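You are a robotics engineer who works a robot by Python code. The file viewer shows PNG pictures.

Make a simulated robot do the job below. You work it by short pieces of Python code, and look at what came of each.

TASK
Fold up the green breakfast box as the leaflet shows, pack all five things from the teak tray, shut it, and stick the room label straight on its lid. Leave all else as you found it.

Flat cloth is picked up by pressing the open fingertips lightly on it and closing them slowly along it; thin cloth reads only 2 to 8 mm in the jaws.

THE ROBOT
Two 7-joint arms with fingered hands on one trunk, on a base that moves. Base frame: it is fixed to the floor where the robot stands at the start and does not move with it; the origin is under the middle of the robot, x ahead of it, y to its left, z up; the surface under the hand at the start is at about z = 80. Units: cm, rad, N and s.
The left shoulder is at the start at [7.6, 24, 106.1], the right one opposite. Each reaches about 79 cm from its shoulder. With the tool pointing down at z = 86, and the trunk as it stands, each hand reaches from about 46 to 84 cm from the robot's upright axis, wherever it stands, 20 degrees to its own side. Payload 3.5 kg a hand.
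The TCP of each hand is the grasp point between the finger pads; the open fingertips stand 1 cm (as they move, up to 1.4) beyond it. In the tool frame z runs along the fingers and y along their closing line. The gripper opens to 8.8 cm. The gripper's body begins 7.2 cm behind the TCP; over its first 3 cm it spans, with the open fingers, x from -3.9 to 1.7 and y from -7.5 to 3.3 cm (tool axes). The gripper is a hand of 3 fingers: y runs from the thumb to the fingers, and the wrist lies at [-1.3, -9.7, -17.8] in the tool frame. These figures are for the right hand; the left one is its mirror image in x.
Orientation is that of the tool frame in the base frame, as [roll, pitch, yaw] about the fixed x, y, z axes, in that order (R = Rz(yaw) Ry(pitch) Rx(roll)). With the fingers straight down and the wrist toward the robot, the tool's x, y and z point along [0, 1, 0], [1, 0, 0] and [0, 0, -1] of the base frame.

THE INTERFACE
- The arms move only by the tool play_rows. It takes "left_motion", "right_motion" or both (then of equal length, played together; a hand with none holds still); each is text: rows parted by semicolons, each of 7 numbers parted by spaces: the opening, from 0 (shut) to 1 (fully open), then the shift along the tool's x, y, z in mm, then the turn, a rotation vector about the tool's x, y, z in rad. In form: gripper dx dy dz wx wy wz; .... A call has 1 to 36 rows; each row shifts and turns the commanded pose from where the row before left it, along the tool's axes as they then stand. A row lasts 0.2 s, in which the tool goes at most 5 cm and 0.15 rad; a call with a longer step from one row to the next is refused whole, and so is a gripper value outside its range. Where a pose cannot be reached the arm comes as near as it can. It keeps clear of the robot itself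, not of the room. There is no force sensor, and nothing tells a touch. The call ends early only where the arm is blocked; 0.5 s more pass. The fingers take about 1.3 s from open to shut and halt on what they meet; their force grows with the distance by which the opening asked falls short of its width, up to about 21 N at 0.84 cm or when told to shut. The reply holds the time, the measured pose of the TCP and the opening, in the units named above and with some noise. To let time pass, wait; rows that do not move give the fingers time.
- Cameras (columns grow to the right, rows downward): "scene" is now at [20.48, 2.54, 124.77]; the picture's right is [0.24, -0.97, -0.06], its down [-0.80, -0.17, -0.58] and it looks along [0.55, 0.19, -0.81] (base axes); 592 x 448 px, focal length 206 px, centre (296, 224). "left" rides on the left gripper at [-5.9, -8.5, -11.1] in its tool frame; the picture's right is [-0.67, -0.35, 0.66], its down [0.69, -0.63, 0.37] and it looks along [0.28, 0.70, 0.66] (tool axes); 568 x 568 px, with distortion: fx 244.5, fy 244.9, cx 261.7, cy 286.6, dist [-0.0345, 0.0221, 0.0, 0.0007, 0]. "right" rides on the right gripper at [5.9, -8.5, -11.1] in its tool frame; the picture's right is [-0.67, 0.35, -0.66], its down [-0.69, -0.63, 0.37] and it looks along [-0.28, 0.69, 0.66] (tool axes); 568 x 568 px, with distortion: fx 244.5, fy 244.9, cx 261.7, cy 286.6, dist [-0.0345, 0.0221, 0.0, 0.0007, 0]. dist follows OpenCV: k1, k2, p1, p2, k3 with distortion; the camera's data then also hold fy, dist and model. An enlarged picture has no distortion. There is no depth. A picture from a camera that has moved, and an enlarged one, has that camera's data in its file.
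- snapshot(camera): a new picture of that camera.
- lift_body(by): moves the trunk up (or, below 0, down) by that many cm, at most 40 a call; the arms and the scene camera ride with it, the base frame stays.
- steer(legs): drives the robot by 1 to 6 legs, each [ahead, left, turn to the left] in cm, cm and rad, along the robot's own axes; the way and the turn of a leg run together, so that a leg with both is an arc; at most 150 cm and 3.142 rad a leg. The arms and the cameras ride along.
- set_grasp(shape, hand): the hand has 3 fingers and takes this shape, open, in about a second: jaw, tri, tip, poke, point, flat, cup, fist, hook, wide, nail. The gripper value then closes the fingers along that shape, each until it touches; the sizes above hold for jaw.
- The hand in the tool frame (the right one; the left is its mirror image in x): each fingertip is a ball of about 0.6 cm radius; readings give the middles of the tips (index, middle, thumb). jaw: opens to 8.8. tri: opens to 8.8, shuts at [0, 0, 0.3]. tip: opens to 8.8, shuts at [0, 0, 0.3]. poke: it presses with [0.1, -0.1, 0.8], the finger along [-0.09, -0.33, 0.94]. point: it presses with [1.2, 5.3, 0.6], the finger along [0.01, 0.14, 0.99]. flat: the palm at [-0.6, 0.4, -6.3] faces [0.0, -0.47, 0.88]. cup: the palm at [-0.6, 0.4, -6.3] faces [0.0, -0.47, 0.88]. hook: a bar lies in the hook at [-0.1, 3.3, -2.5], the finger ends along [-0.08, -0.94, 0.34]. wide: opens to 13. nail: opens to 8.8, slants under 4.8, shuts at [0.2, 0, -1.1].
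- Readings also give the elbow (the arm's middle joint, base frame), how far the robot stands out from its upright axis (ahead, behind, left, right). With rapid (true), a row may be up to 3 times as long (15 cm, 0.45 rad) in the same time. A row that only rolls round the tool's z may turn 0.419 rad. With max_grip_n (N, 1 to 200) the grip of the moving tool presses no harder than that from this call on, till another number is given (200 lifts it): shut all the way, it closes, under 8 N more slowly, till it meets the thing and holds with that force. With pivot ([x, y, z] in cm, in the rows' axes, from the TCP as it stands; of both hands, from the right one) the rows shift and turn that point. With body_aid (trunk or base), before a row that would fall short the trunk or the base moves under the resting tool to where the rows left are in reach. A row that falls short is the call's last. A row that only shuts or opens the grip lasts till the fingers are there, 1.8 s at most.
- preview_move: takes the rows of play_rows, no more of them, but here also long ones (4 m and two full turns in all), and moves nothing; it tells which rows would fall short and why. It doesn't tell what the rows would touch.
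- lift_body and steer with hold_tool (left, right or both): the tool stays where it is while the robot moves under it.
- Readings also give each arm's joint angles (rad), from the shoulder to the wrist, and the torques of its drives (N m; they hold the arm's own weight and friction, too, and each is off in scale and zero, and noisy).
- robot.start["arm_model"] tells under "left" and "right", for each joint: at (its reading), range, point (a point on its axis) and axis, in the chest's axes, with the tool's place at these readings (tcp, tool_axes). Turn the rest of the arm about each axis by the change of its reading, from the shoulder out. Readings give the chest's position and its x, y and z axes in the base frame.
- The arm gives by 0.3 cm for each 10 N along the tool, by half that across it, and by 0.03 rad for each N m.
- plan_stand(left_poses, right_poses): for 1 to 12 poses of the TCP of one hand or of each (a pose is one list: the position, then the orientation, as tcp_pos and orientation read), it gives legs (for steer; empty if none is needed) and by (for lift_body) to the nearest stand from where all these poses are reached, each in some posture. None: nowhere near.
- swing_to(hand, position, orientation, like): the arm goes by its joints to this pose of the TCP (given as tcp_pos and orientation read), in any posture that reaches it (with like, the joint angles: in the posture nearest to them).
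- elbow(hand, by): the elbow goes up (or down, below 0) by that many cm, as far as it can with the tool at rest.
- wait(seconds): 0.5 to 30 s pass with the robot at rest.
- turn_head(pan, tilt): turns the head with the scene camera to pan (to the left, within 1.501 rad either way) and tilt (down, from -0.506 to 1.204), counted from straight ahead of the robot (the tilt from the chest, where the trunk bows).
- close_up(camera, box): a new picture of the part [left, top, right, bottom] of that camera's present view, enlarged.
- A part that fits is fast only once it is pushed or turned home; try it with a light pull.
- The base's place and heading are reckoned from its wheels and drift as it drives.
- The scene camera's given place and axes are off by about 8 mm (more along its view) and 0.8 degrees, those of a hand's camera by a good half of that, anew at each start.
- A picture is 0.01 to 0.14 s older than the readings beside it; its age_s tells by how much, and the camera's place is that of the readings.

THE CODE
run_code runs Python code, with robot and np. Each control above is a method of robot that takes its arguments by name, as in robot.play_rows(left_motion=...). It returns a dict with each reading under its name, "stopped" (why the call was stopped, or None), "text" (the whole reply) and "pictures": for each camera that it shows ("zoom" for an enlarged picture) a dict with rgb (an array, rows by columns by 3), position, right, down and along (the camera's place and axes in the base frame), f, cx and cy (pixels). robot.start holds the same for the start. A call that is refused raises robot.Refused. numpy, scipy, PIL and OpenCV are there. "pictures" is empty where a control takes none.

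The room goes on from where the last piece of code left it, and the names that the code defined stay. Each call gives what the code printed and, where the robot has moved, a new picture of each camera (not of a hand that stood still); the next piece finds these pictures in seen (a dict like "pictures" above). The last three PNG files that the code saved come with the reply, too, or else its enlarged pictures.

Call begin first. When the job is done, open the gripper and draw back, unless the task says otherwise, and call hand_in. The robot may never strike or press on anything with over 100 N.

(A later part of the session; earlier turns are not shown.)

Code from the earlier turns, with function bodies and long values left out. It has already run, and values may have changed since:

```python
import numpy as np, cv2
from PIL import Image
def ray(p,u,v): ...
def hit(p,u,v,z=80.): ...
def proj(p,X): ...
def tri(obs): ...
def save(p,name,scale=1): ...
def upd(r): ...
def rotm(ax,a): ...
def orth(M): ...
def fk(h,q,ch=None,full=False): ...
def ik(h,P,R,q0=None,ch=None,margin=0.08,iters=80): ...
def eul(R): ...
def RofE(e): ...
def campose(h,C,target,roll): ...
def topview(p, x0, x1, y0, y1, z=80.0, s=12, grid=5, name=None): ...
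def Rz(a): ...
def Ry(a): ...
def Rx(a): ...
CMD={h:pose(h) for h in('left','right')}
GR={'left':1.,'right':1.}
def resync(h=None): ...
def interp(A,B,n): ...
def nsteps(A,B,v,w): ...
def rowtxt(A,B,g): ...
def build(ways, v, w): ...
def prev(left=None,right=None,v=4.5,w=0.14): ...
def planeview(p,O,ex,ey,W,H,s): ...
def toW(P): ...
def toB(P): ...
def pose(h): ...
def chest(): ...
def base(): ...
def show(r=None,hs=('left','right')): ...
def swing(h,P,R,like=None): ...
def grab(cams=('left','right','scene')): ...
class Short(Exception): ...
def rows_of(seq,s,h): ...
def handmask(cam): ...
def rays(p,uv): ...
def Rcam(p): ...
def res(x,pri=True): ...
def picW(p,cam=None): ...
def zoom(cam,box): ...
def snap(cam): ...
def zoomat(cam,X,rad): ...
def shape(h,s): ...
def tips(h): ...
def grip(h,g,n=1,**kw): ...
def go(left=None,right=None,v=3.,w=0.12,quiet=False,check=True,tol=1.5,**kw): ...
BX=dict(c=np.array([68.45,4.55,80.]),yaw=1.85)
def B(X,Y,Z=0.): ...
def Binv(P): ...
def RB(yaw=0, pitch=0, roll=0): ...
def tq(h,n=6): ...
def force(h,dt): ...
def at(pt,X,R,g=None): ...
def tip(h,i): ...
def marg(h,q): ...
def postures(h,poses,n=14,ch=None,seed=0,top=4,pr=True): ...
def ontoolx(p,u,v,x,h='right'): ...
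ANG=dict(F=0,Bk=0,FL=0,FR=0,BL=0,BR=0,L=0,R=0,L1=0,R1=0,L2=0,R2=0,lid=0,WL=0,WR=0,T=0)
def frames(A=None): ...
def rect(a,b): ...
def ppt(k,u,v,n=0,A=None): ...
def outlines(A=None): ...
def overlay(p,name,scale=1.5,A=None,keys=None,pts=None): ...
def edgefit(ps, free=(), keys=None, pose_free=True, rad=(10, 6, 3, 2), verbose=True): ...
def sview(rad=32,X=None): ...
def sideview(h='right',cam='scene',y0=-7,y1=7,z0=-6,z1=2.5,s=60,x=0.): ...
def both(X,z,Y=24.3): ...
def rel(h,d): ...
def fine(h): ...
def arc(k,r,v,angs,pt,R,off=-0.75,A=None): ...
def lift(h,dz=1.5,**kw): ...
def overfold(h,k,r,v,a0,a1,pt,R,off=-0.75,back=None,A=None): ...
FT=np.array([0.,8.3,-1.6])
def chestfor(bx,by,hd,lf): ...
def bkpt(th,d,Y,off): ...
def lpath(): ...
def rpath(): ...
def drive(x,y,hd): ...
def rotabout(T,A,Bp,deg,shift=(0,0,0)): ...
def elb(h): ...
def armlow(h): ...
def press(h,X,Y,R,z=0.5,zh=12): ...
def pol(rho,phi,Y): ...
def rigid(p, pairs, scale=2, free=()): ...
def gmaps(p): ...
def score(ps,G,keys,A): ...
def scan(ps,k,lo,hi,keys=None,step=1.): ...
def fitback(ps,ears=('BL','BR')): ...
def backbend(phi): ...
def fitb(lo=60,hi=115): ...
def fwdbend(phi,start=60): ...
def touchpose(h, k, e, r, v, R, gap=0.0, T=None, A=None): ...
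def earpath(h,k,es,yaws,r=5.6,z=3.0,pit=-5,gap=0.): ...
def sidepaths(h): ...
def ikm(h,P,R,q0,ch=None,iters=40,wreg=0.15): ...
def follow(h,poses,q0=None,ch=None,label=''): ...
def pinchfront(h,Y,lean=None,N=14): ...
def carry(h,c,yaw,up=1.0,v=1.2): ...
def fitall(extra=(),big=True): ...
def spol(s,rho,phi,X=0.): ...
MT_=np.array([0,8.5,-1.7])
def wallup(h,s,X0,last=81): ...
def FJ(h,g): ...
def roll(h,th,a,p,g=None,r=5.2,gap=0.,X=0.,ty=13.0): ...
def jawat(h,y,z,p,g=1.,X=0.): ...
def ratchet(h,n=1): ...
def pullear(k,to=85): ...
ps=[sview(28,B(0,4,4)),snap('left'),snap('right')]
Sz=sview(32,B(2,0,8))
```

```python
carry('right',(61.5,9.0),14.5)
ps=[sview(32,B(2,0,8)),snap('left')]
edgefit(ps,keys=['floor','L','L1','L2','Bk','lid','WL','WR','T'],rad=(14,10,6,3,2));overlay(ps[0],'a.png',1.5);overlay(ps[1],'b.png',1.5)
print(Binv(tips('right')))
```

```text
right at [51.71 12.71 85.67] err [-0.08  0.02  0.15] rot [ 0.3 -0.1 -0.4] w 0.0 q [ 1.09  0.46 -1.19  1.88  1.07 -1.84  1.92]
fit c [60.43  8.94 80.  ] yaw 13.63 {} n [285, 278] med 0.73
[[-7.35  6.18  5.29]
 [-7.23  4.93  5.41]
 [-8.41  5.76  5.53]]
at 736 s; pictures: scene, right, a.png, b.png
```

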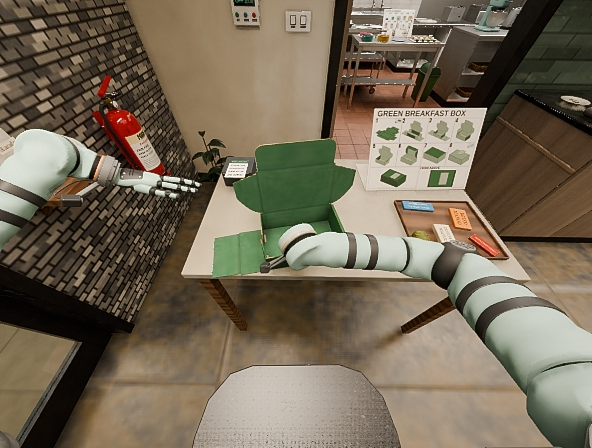

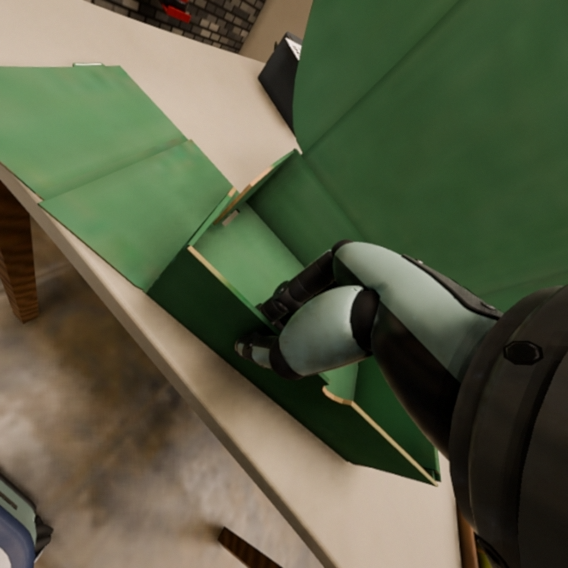

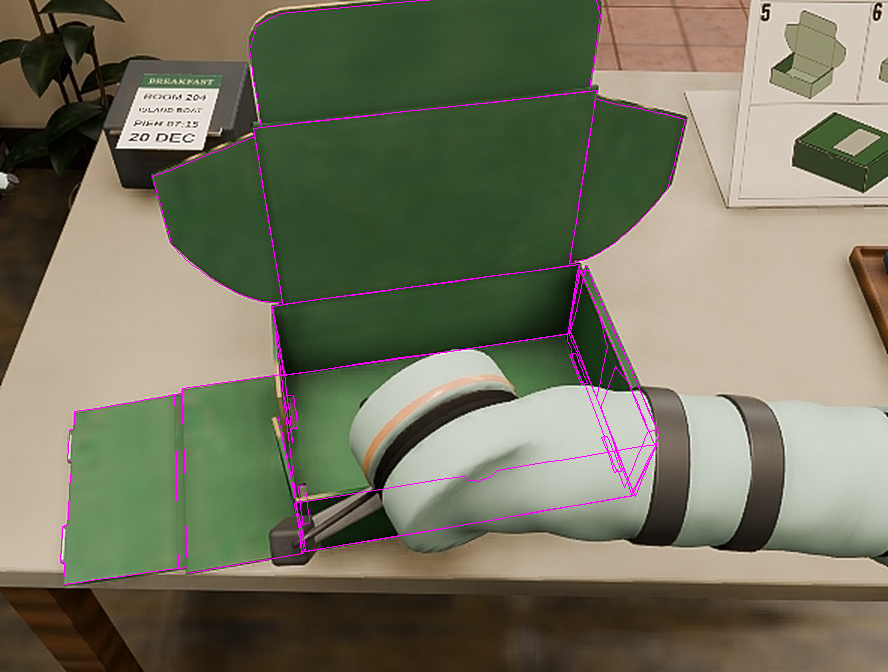

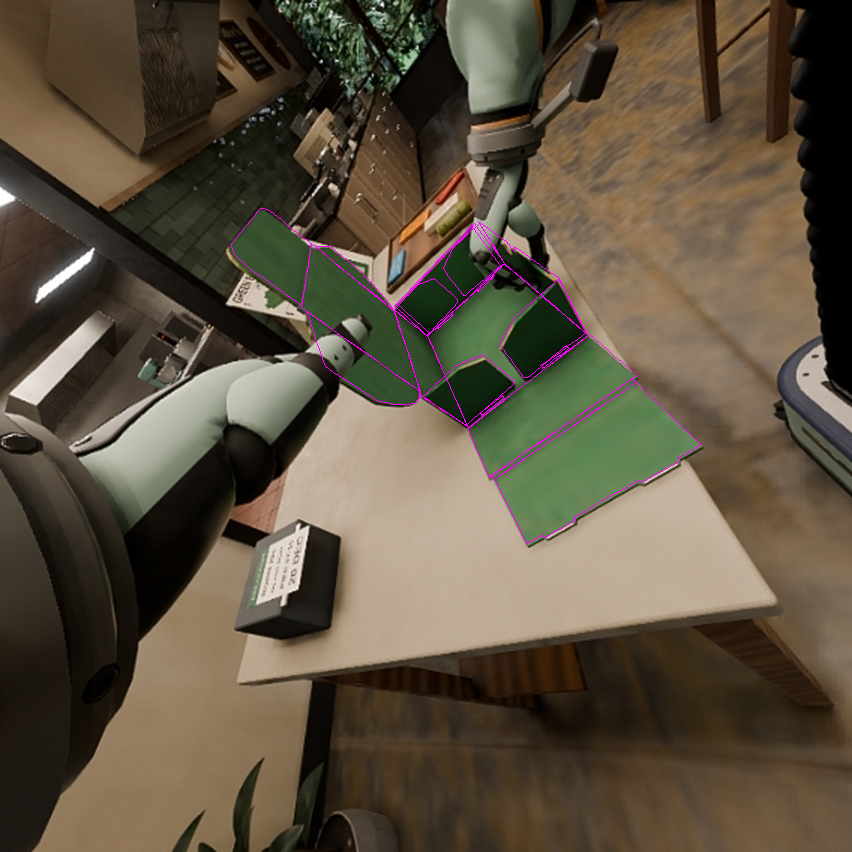

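```python
print(MT_,FT)
go(left=[at(MT_,B(-5.5,34,10),RB(-88,19))])
fine('left')
go(left=[at(MT_,B(-5.5,32,1.1),RB(-88,19))],v=2)
T0=CMD['right']
T1=rotabout(T0,B(7.95,-12,0),B(7.95,12,0),9)
T2=rotabout(T1,B(-8,-12.2,0),B(8,-12.2,0),5)
go(right=[T2],v=1.0,w=0.05)
print(Binv(tips('left')))
zoomat('left',B(-3,24,2),14)
```

```text
[ 0.   8.5 -1.7] [ 0.   8.3 -1.6]
left at [45.09 48.38 85.66] err [0.04 0.49 0.03] rot [-0.6 -0.2 -0.2] w 0.01 q [ 0.14  1.1  -0.07  1.51  2.56 -1.6  -1.03]
left at [45.62 45.6  76.69] err [ 0.1  -0.35 -0.04] rot [ 0.3  0.4 -0.3] w 0.01 q [ 0.19  0.9  -0.17  1.35  2.37 -1.55 -1.17]
right at [53.09 12.21 89.57] err [0.1  0.01 0.17] rot [ 0.2  0.1 -0.3] w 0.0 q [ 1.16  0.52 -1.07  1.82  1.35 -1.8   1.79]
[[-6.53 32.11  1.04]
 [-4.58 31.16  0.97]
 [-8.96 35.67  2.01]]
at 742 s; pictures: scene, right, left, 986_zoom.png
```

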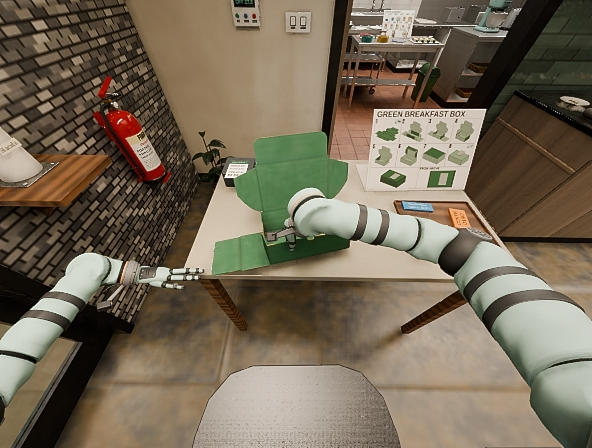

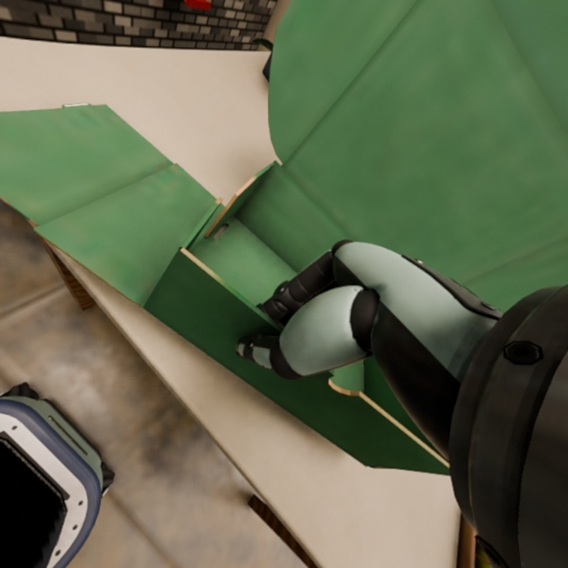

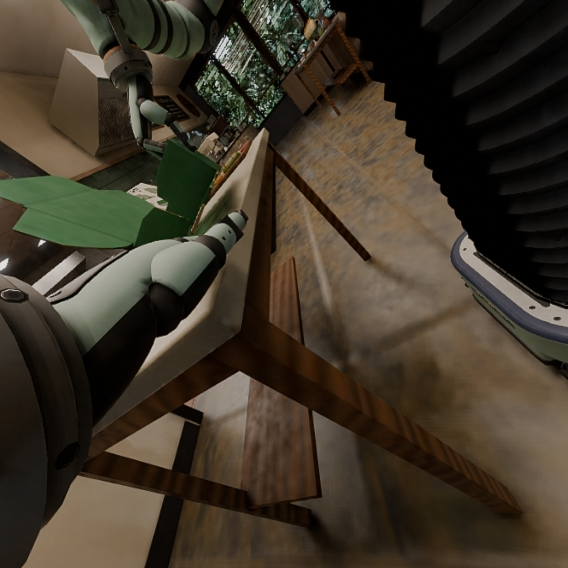

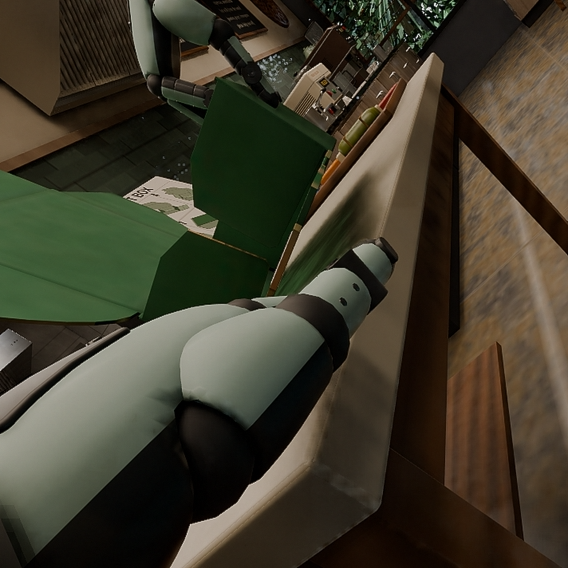

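```python
Zl=zoomat('left',B(-3,24,2),14);Zs=zoomat('scene',B(-2,24,2),14)
save(Zl,'a.png') if False else None
Image.fromarray(np.asarray(Zs['rgb']).astype(np.uint8)).save('b.png')
print(Zl['position'],Binv(Zl['position']))
for z in (82,83,84,85): print(z,Binv(hit(snap('scene'),213,274,z)), proj(Zl,hit(snap('scene'),213,274,z)))
```

```text
[36.52 55.83 84.49] [-12.18  51.2    4.49]
82 [-7.12 27.55  2.  ] [[333.4  239.38]]
83 [-7.68 27.23  3.  ] [[323.08 210.97]]
84 [-8.24 26.91  4.  ] [[312.47 181.78]]
85 [-8.79 26.59  5.  ] [[301.58 151.79]]
at 742 s; pictures: b.png
```

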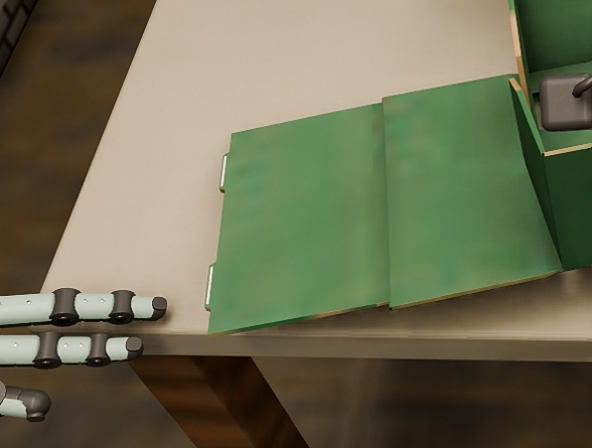

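```python
T3=rotabout(T2,B(7.95,-12,0),B(7.95,12,0),6)
go(right=[T3],v=1.0,w=0.05)
go(left=[at(MT_,B(-5.5,30,1.0),RB(-88,19))],v=1.0)
Zs=zoomat('scene',B(-2,24,2),14);Zl=zoomat('left',B(-3,24,2),14)
```

```text
right at [54.12 12.44 90.89] err [ 0.09 -0.01  0.03] rot [ 0.1  0.2 -0.3] w 0.0 q [ 1.23  0.49 -1.04  1.7   1.52 -1.83  1.74]
left at [46.09 43.72 76.71] err [ 0.1  -0.29  0.08] rot [ 0.4  0.4 -0.4] w 0.01 q [ 0.2   0.88 -0.18  1.39  2.33 -1.5  -1.14]
at 744 s; pictures: scene, right, left, 1005_zoom.png, 1007_zoom.png
```

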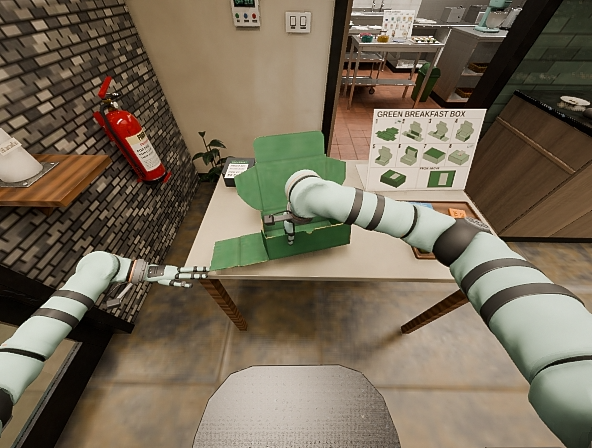

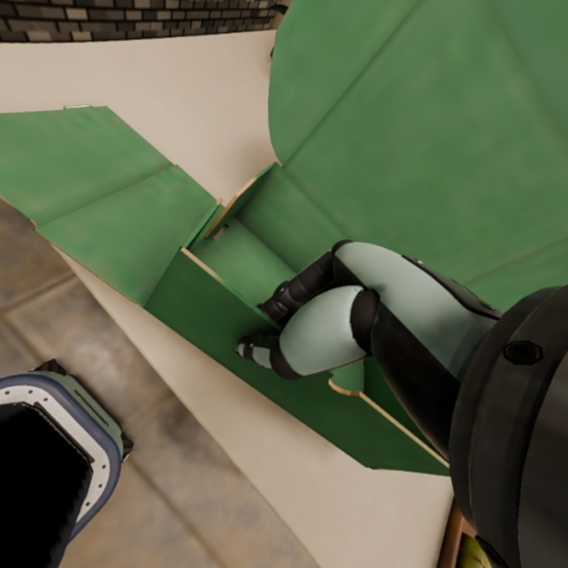

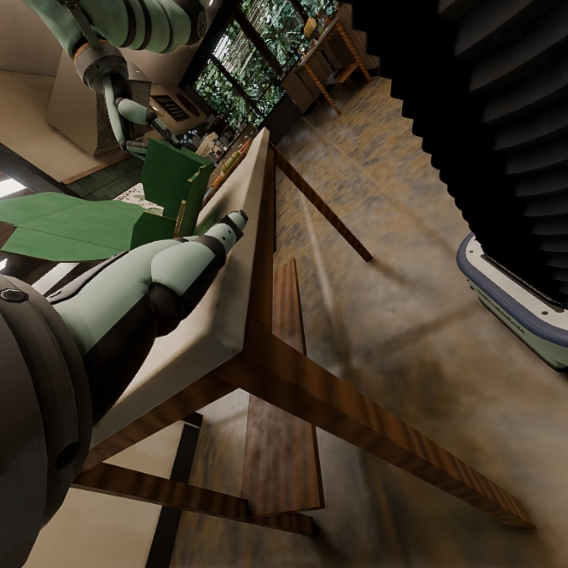

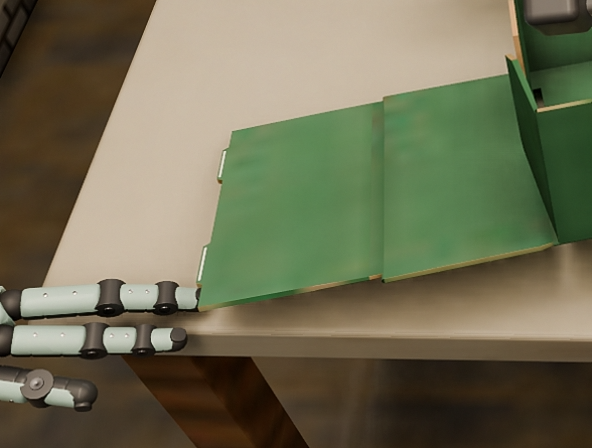

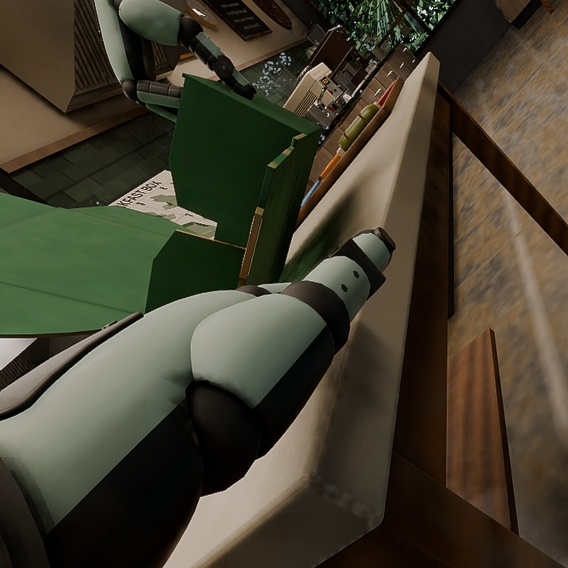

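```python
go(left=[at(MT_,B(-5.0,26,1.0),RB(-88,19)),at(MT_,B(-4.5,24.2,1.1),RB(-88,19))],v=1.0)
go(right=[T2,T1,T0],v=1.0,w=0.05)
Sz=sview(32,B(0,4,6))
scan([Sz],'L',0,30,['L','L1','L2'])
edgefit([Sz],keys=['floor','Bk','lid','WL','WR','T'],rad=(10,6,3,2));overlay(Sz,'a.png',1.5)
```

```text
left at [48.38 38.21 76.64] err [ 0.05 -0.4  -0.09] rot [ 0.3  0.3 -0.3] w 0.01 q [ 0.26  0.81 -0.26  1.46  2.2  -1.4  -1.05]
right at [51.73 12.79 85.68] err [-0.06  0.1   0.16] rot [ 0.3 -0.1 -0.4] w 0.0 q [ 1.1   0.47 -1.2   1.88  1.07 -1.82  1.92]
L 14.0 score 6.4 / med 4.5; fit c [60.45  8.81 80.  ] yaw 12.52 {} n [173] med 0.60
at 748 s; pictures: scene, right, left, a.png
```

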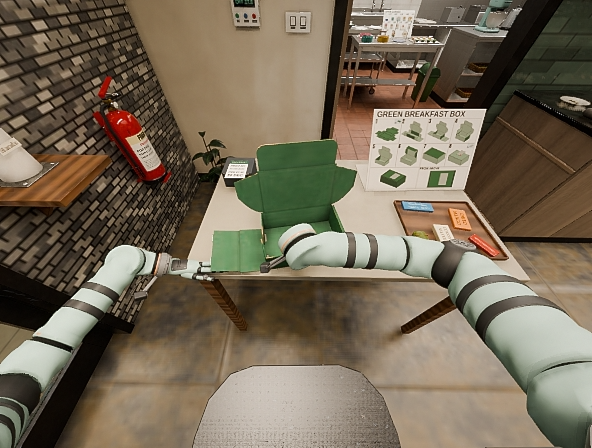

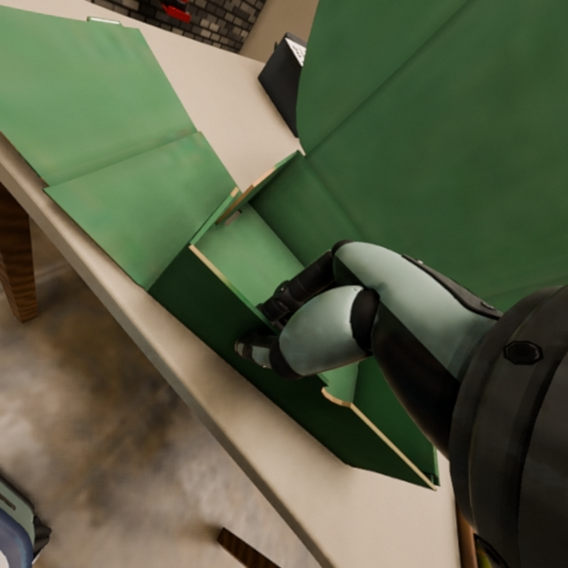

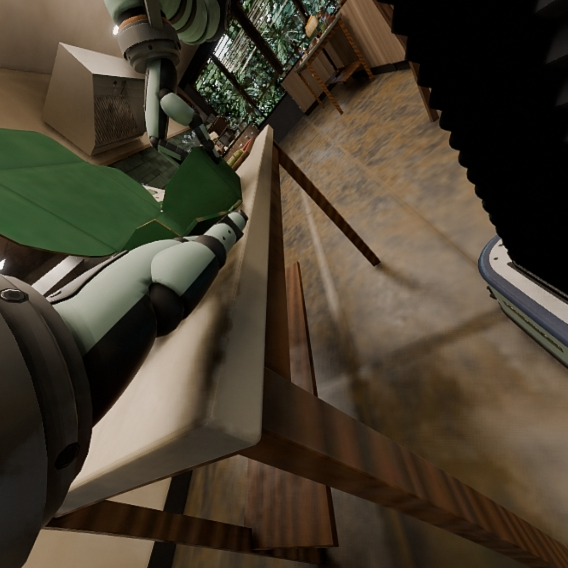

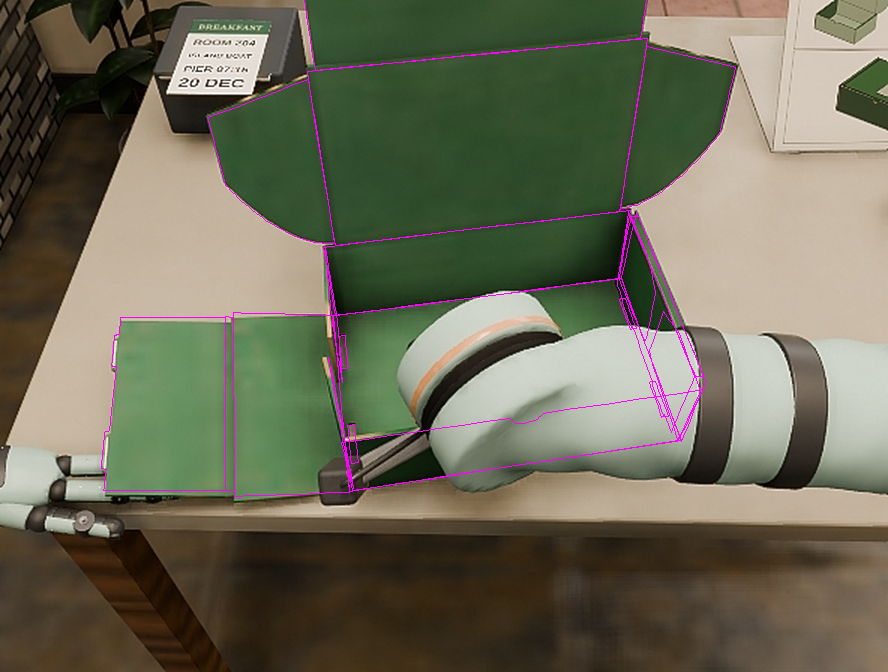

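```python
grip('right',0.42,3,max_grip_n=200)
lift('right',8)
grip('right',1.0,2)
press('right',-0.3,-4,RB(35,2),zh=13)
print(Binv(tips('right')))
ps=[sview(32,B(0,4,6)),snap('right')]
scan(ps,'L',0,30,['L','L1','L2'])
edgefit(ps,free=('F','Bk','lid','L'),keys=['floor','F','Bk','lid','WL','WR','T','L','L1','L2','s0','s1','s2','s3'],rad=(10,6,3,2));overlay(ps[0],'a.png',1.5);overlay(ps[1],'b.png',1.5)
```

```text
right at [61.02  5.09 81.12] err [-0.    0.25  0.62] rot [-0.1 -0.1 -0.3] w 8.06 q [ 0.91  0.65 -0.97  1.58  1.11 -1.02  0.53]
[[ 3.53 -0.55  1.11]
 [ 4.41 -1.75  0.91]
 [-4.38 -6.61  0.81]]
L 8.0 score 8.9 / med 6.1; fit c [60.67  8.89 80.  ] yaw 13.19 {'F': np.float64(85.4), 'Bk': np.float64(86.3), 'lid': np.float64(-0.5), 'L': np.float64(8.2)} n [286, 202] med 0.72
at 758 s; pictures: scene, right, left, a.png, b.png
```

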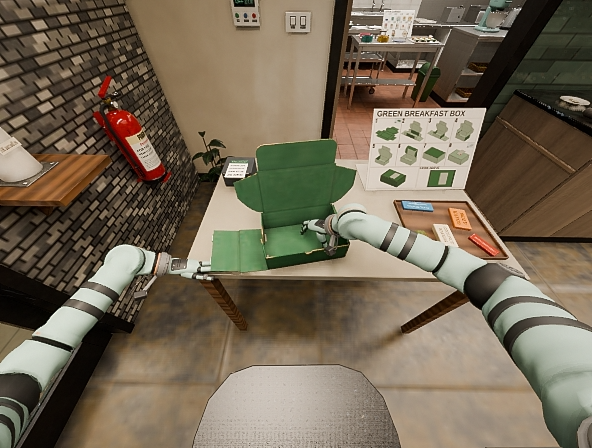

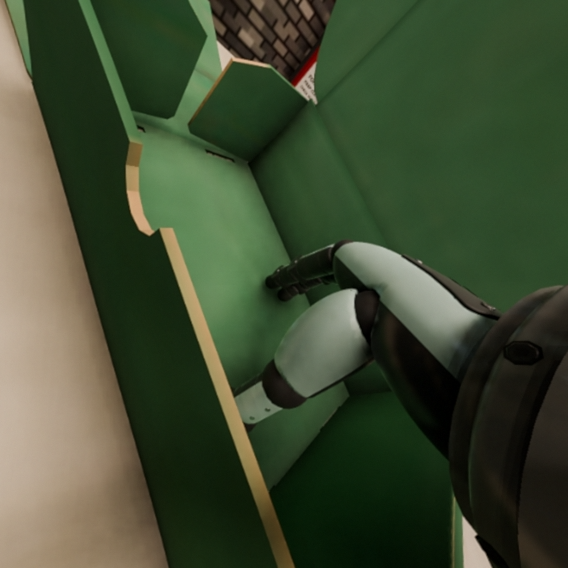

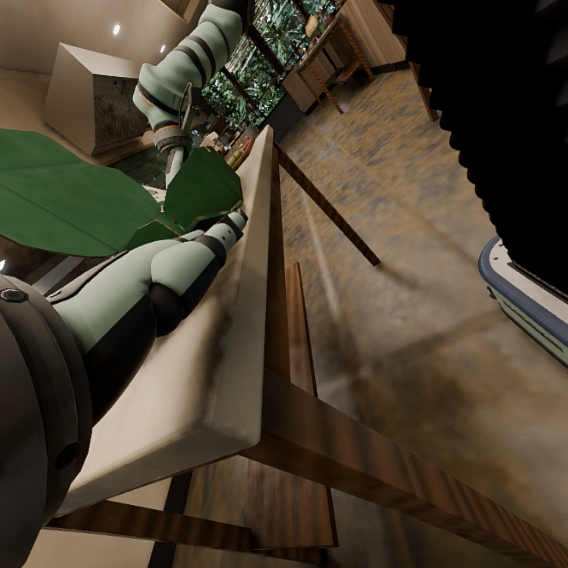

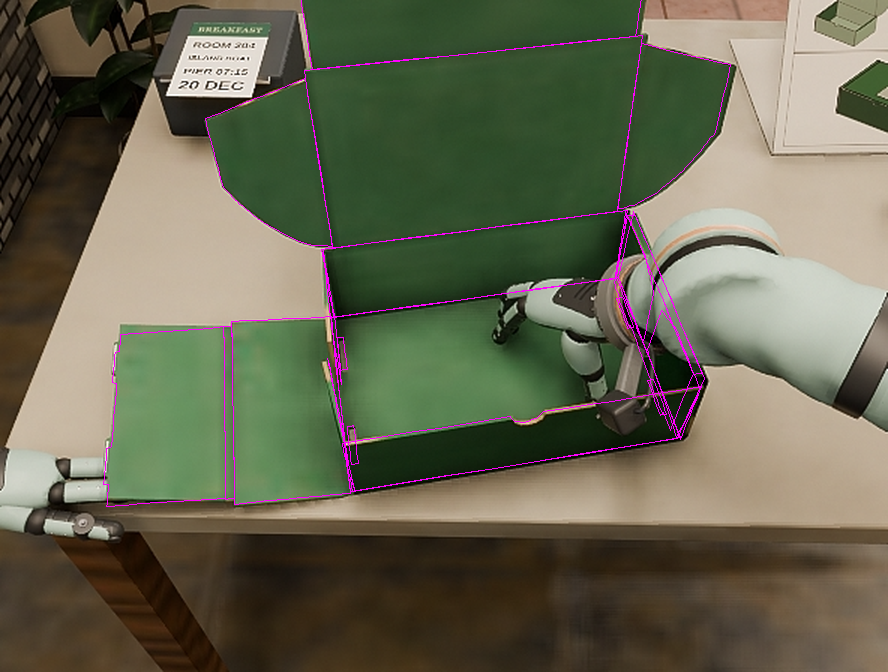

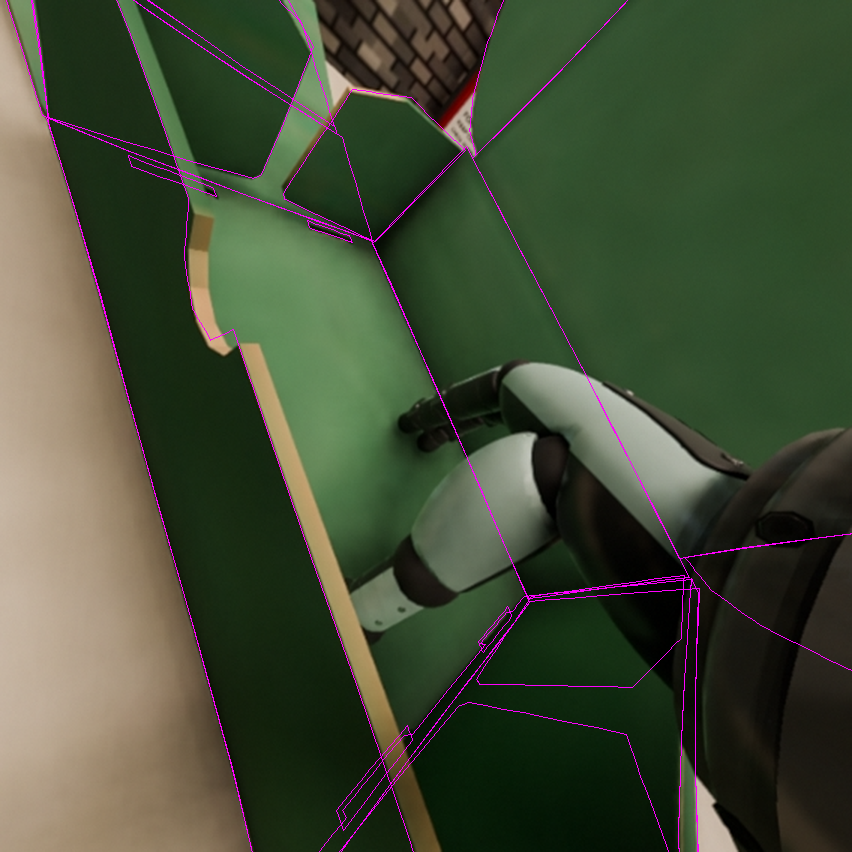

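```python
wallup('left',1,-3.5)
ps=[sview(32,B(0,4,6)),snap('right')]
scan(ps,'L',60,100,['L','L1','L2'])
overlay(ps[0],'a.png',1.5);overlay(ps[1],'b.png',1.5);print(Binv(tips('left')))
```

```text
left at [55.71 29.43 83.36] err [ 0.15 -0.06 -0.08] rot [-0.1  0.3  0. ] w 0.0 q [ 0.59  0.78 -0.46  1.54  1.97 -1.34 -0.64]
L 94.0 score 15.7 / med 5.1; [[-0.91 13.64  7.07]
 [ 1.03 12.97  6.65]
 [-3.35 17.15  8.3 ]]
at 763 s; pictures: scene, left, a.png, b.png
```

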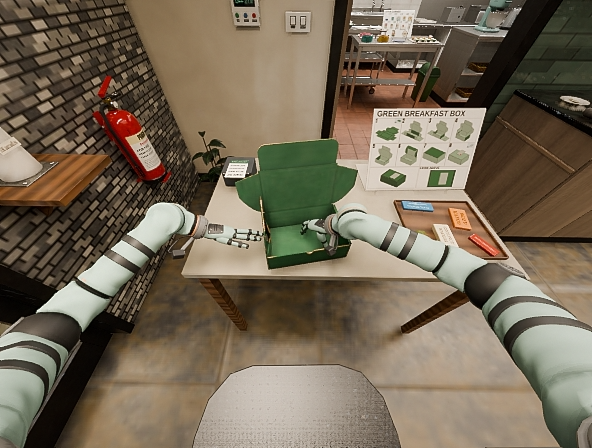

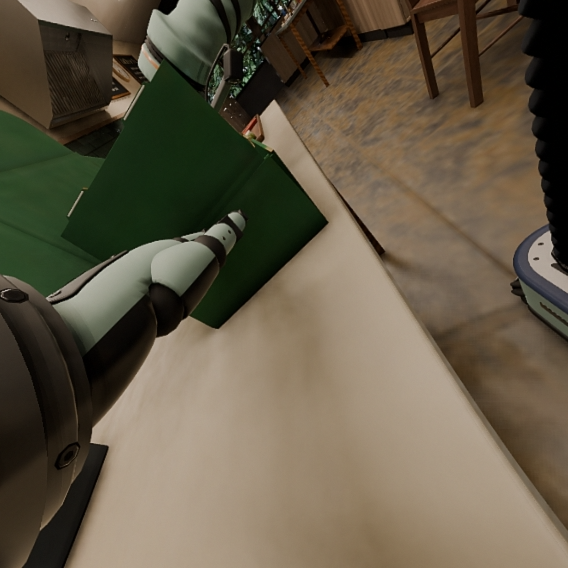

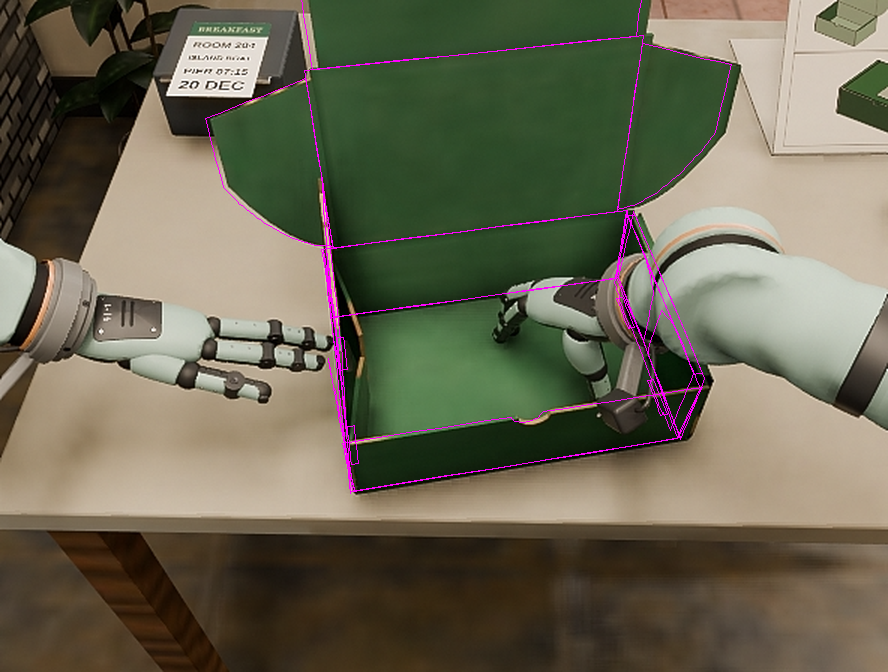

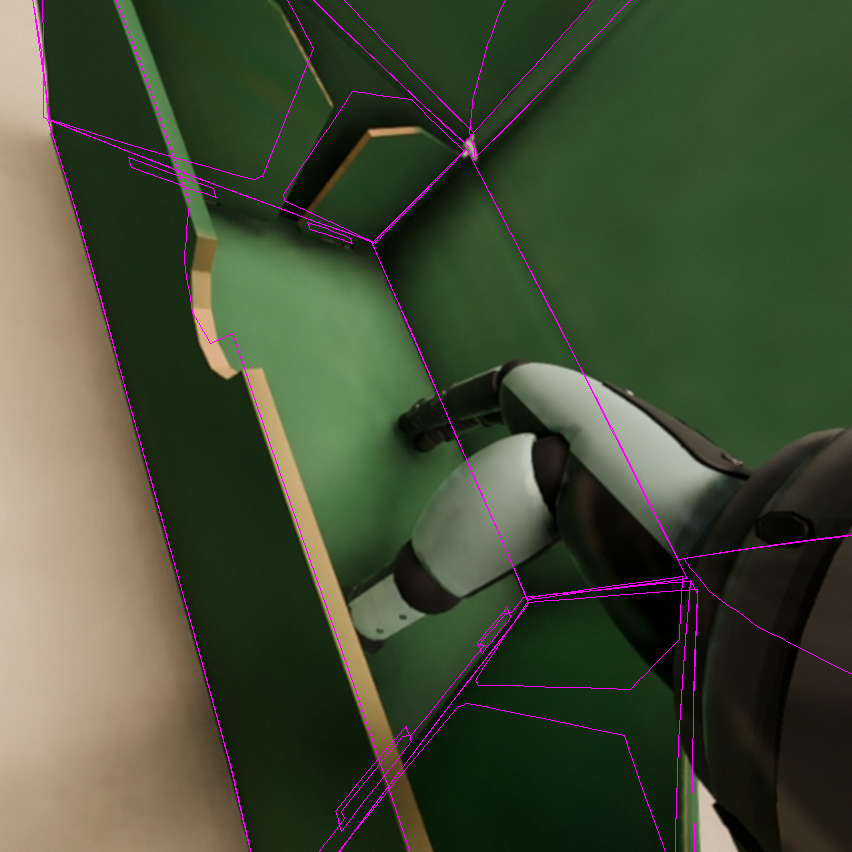

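```python
go(left=[at(MT_,spol(1,7.0,65),RB(-88,12)),at(MT_,spol(1,7.5,45),RB(-88,14)),at(MT_,B(0,27,5),RB(-88,16)),at(MT_,B(0,33,9),RB(-88,20))],v=1.5)
ps=[sview(32,B(0,4,6)),snap('right')]
scan(ps,'L',30,90,['L','L1','L2'])
edgefit(ps,free=('F','Bk','lid','L'),keys=['floor','F','Bk','lid','WL','WR','T','L','L1','L2','s0','s1','s2','s3'],rad=(8,5,3,2))
scan(ps,'FL',70,115);scan(ps,'BL',70,115)
overlay(ps[0],'a.png',1.5);overlay(ps[1],'b.png',1.5);print(Binv(tips('left')))
```

```text
left at [51.25 47.69 84.39] err [ 0.05 -0.48 -0.11] rot [ 0.3  0.4 -0. ] w 0.0 q [ 0.41  0.99 -0.19  1.25  2.52 -1.68 -1.02]
L 66.0 score 7.2 / med 3.0; fit c [61.03  8.4  80.  ] yaw 12.58 {'F': np.float64(82.7), 'Bk': np.float64(88.6), 'lid': np.float64(-2.9), 'L': np.float64(61.1)} n [270, 179] med 0.48
FL 90.0 score 2.6 / med 1.8; BL 100.0 score 5.3 / med 3.2; [[-1.7  33.55  9.05]
 [ 0.29 32.73  8.88]
 [-4.18 37.16  9.8 ]]
at 771 s; pictures: scene, left, a.png, b.png
```

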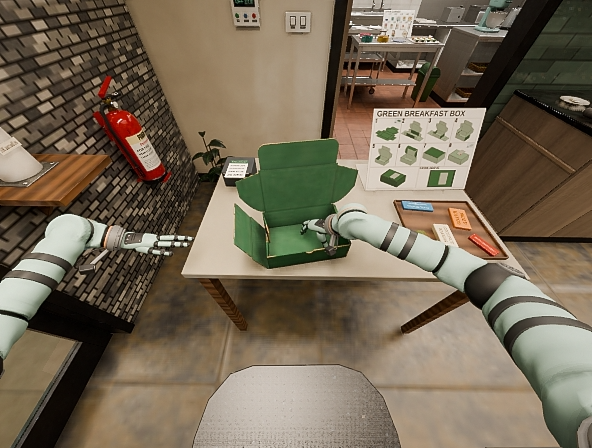

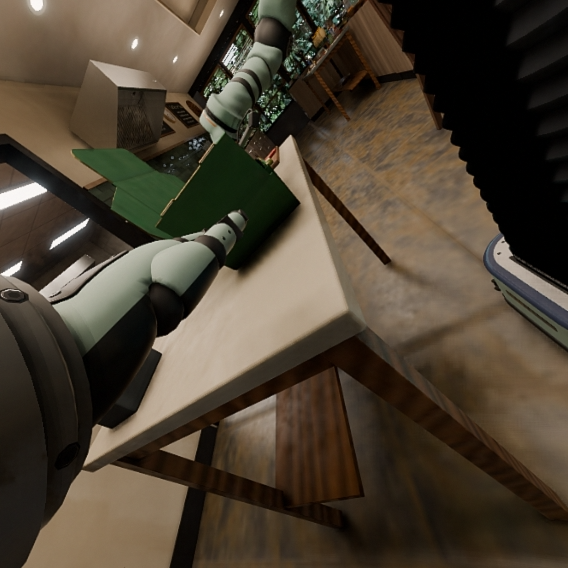

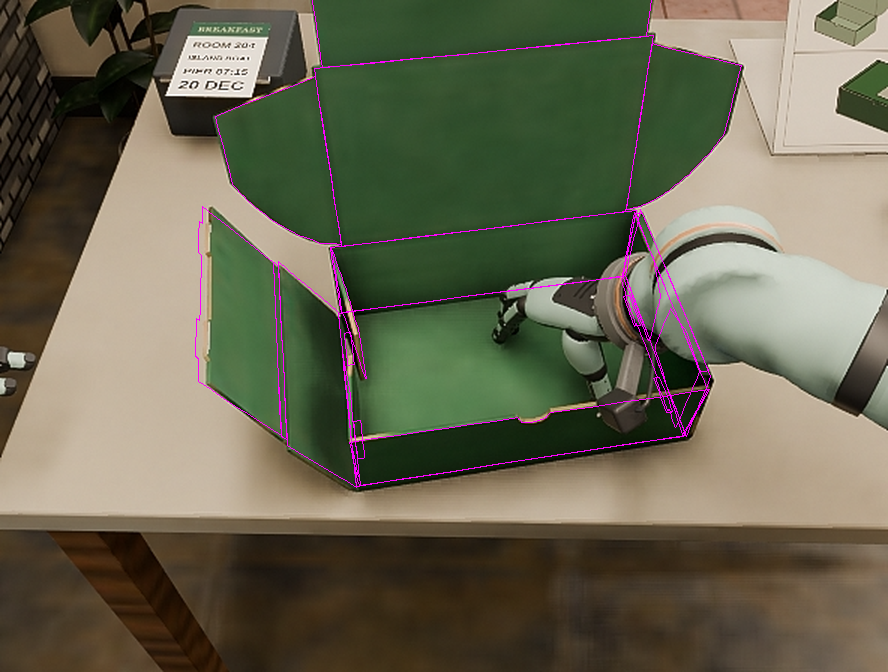

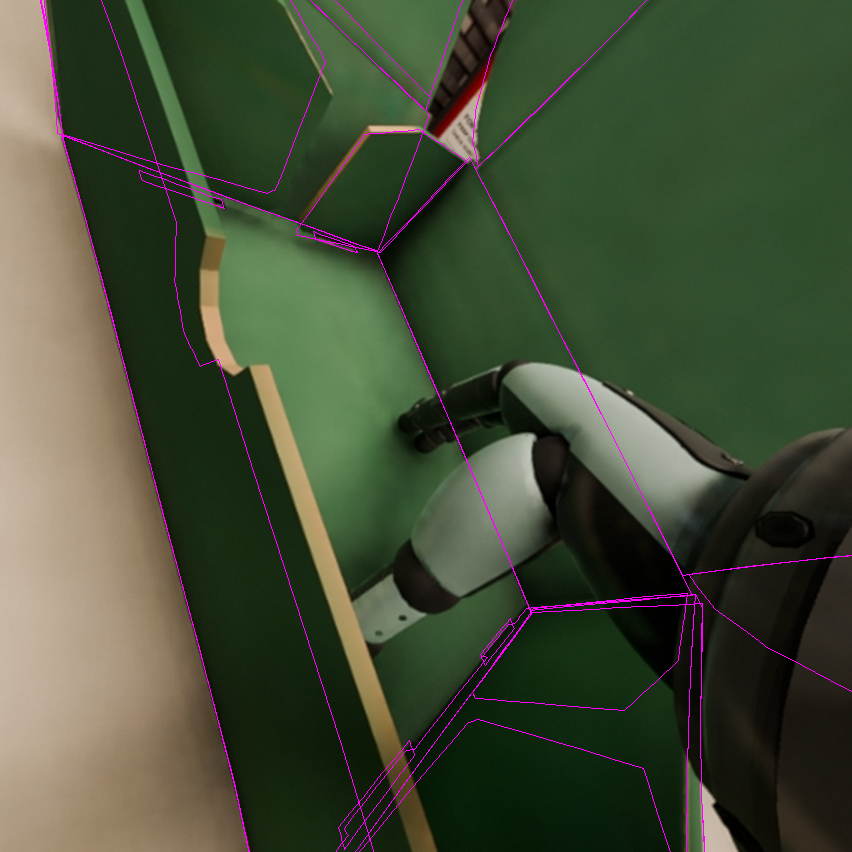

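```python
shape('left','jaw');GR['left']=1.0
BX['c'][:2]=[60.8,8.5];ANG.update(F=87,Bk=87,lid=-1,L=62,FL=98,BL=100)
go(left=[roll('left',58,0,25,g=1.0,gap=3.0)],v=2.5);fine('left')
ps=[sview(32,B(0,4,6)),snap('right'),snap('left')]
edgefit(ps,free=('F','Bk','lid','L','WL'),keys=['floor','F','Bk','lid','WL','WR','T','L','L1','L2'],rad=(5,3,2))
overlay(ps[0],'a.png',1.5);overlay(ps[1],'b.png',1.5);overlay(ps[2],'c.png',1.5);print(Binv(tips('left')))
```

```text
left jaw [[-0.5, 5.03, 0.25], [0.92, 5.31, 0.31], [-1.1, -4.17, 0.39]] 8.38
left at [54.84 34.47 87.75] err [ 0.17 -0.57 -0.2 ] rot [0.4 0.1 0.2] w 8.56 q [ 0.51  0.85 -0.28  1.47  2.35 -1.48 -0.85]
fit c [60.81  8.41 80.  ] yaw 12.61 {'F': np.float64(87.8), 'Bk': np.float64(87.4), 'lid': np.float64(-1.5), 'L': np.float64(60.9), 'WL': np.float64(-5.4)} n [315, 201, 261] med 0.73
[[-0.58 22.91  9.91]
 [ 0.75 22.83  9.77]
 [-0.14 32.01  5.85]]
at 777 s; pictures: scene, left, a.png, b.png, c.png
```

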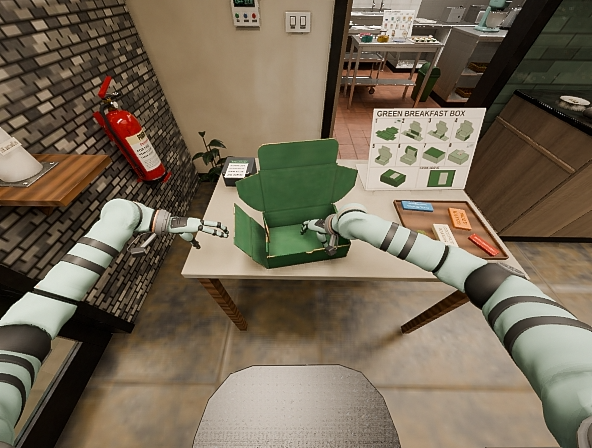

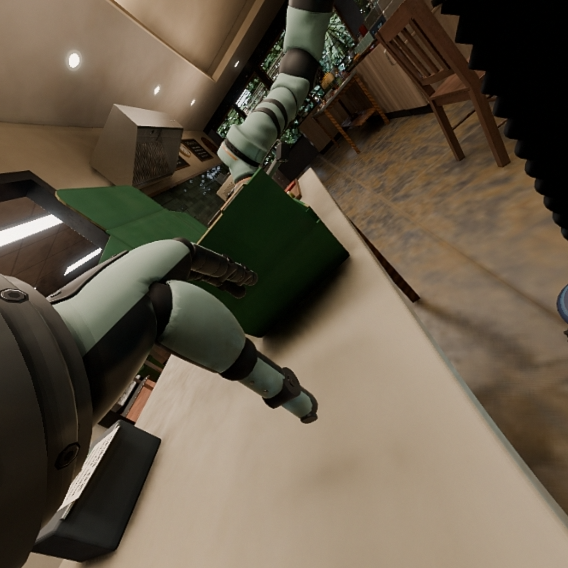

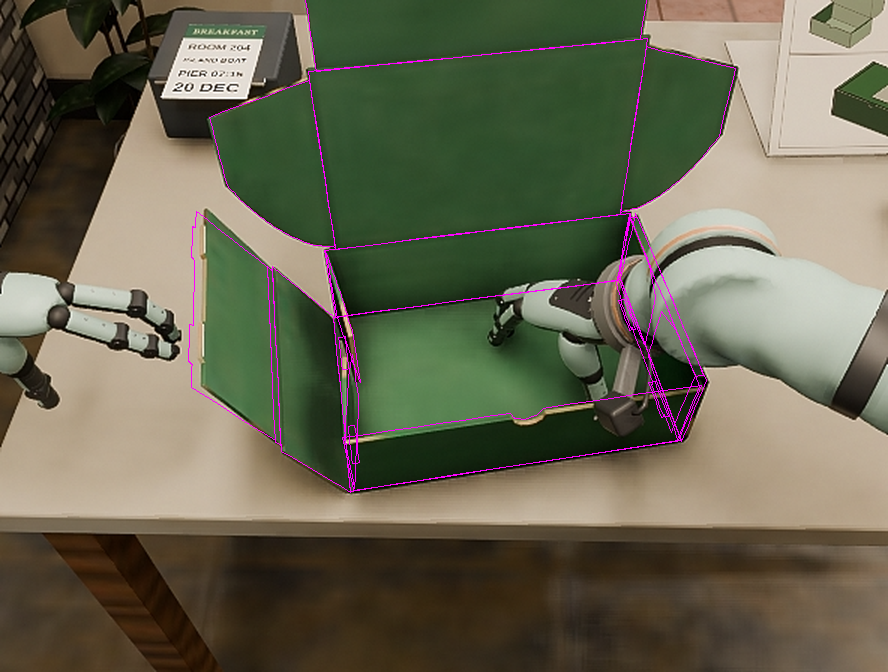

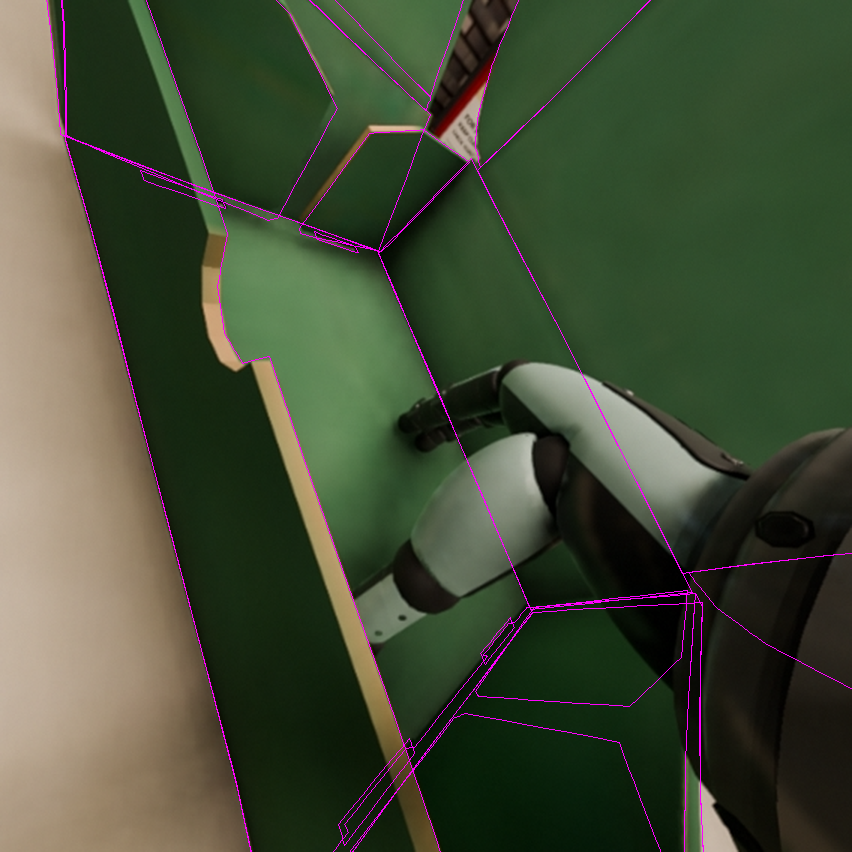

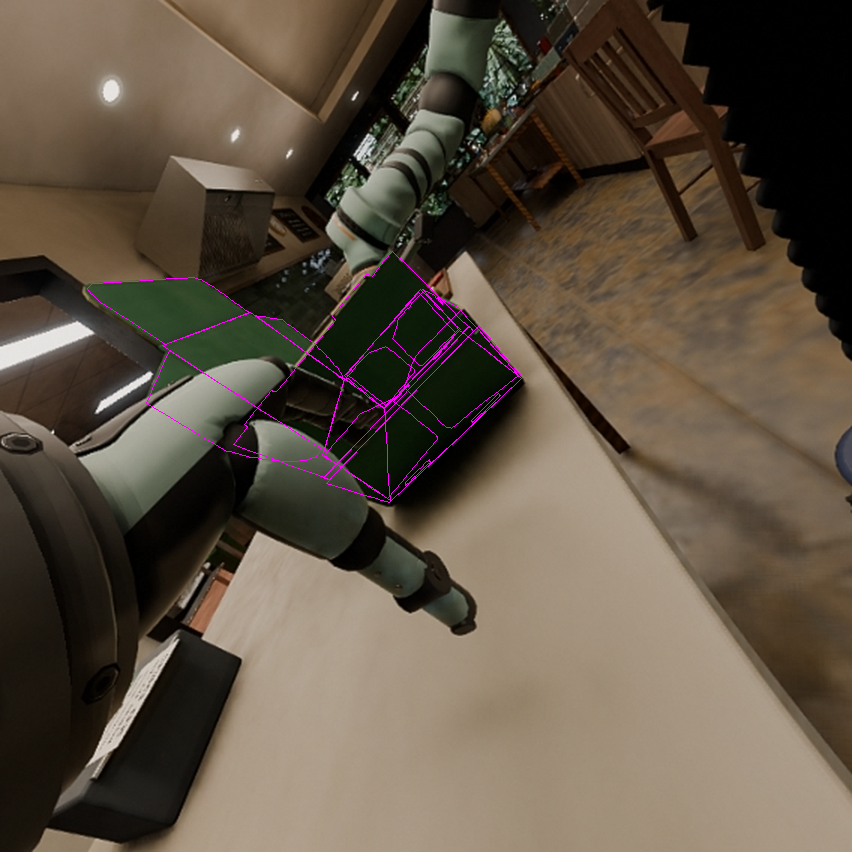

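```python
go(left=[roll('left',*a,g=1.0) for a in((62,2,25),(72,5,25),(82,10,22),(90,20,20),(90,35,18),(90,50,18),(90,70,18),(90,88,18))],v=1.2)
ANG.update(L=90,L1=44,L2=44)
ps=[sview(26,B(0,6,6)),snap('right'),snap('left')]
overlay(ps[0],'a.png',1.5);overlay(ps[1],'b.png',1.5);print(Binv(tips('left')))
```

```text
left at [58.04 19.53 88.25] err [-0.08  0.02  0.1 ] rot [-0.4  0.3 -0.4] w 8.57 q [ 0.75  0.65 -0.55  1.53  1.95 -1.27 -0.55]
[[-0.83  6.68  9.6 ]
 [ 0.7   6.43  9.61]
 [-0.27 16.19  6.61]]
at 785 s; pictures: scene, left, a.png, b.png
```

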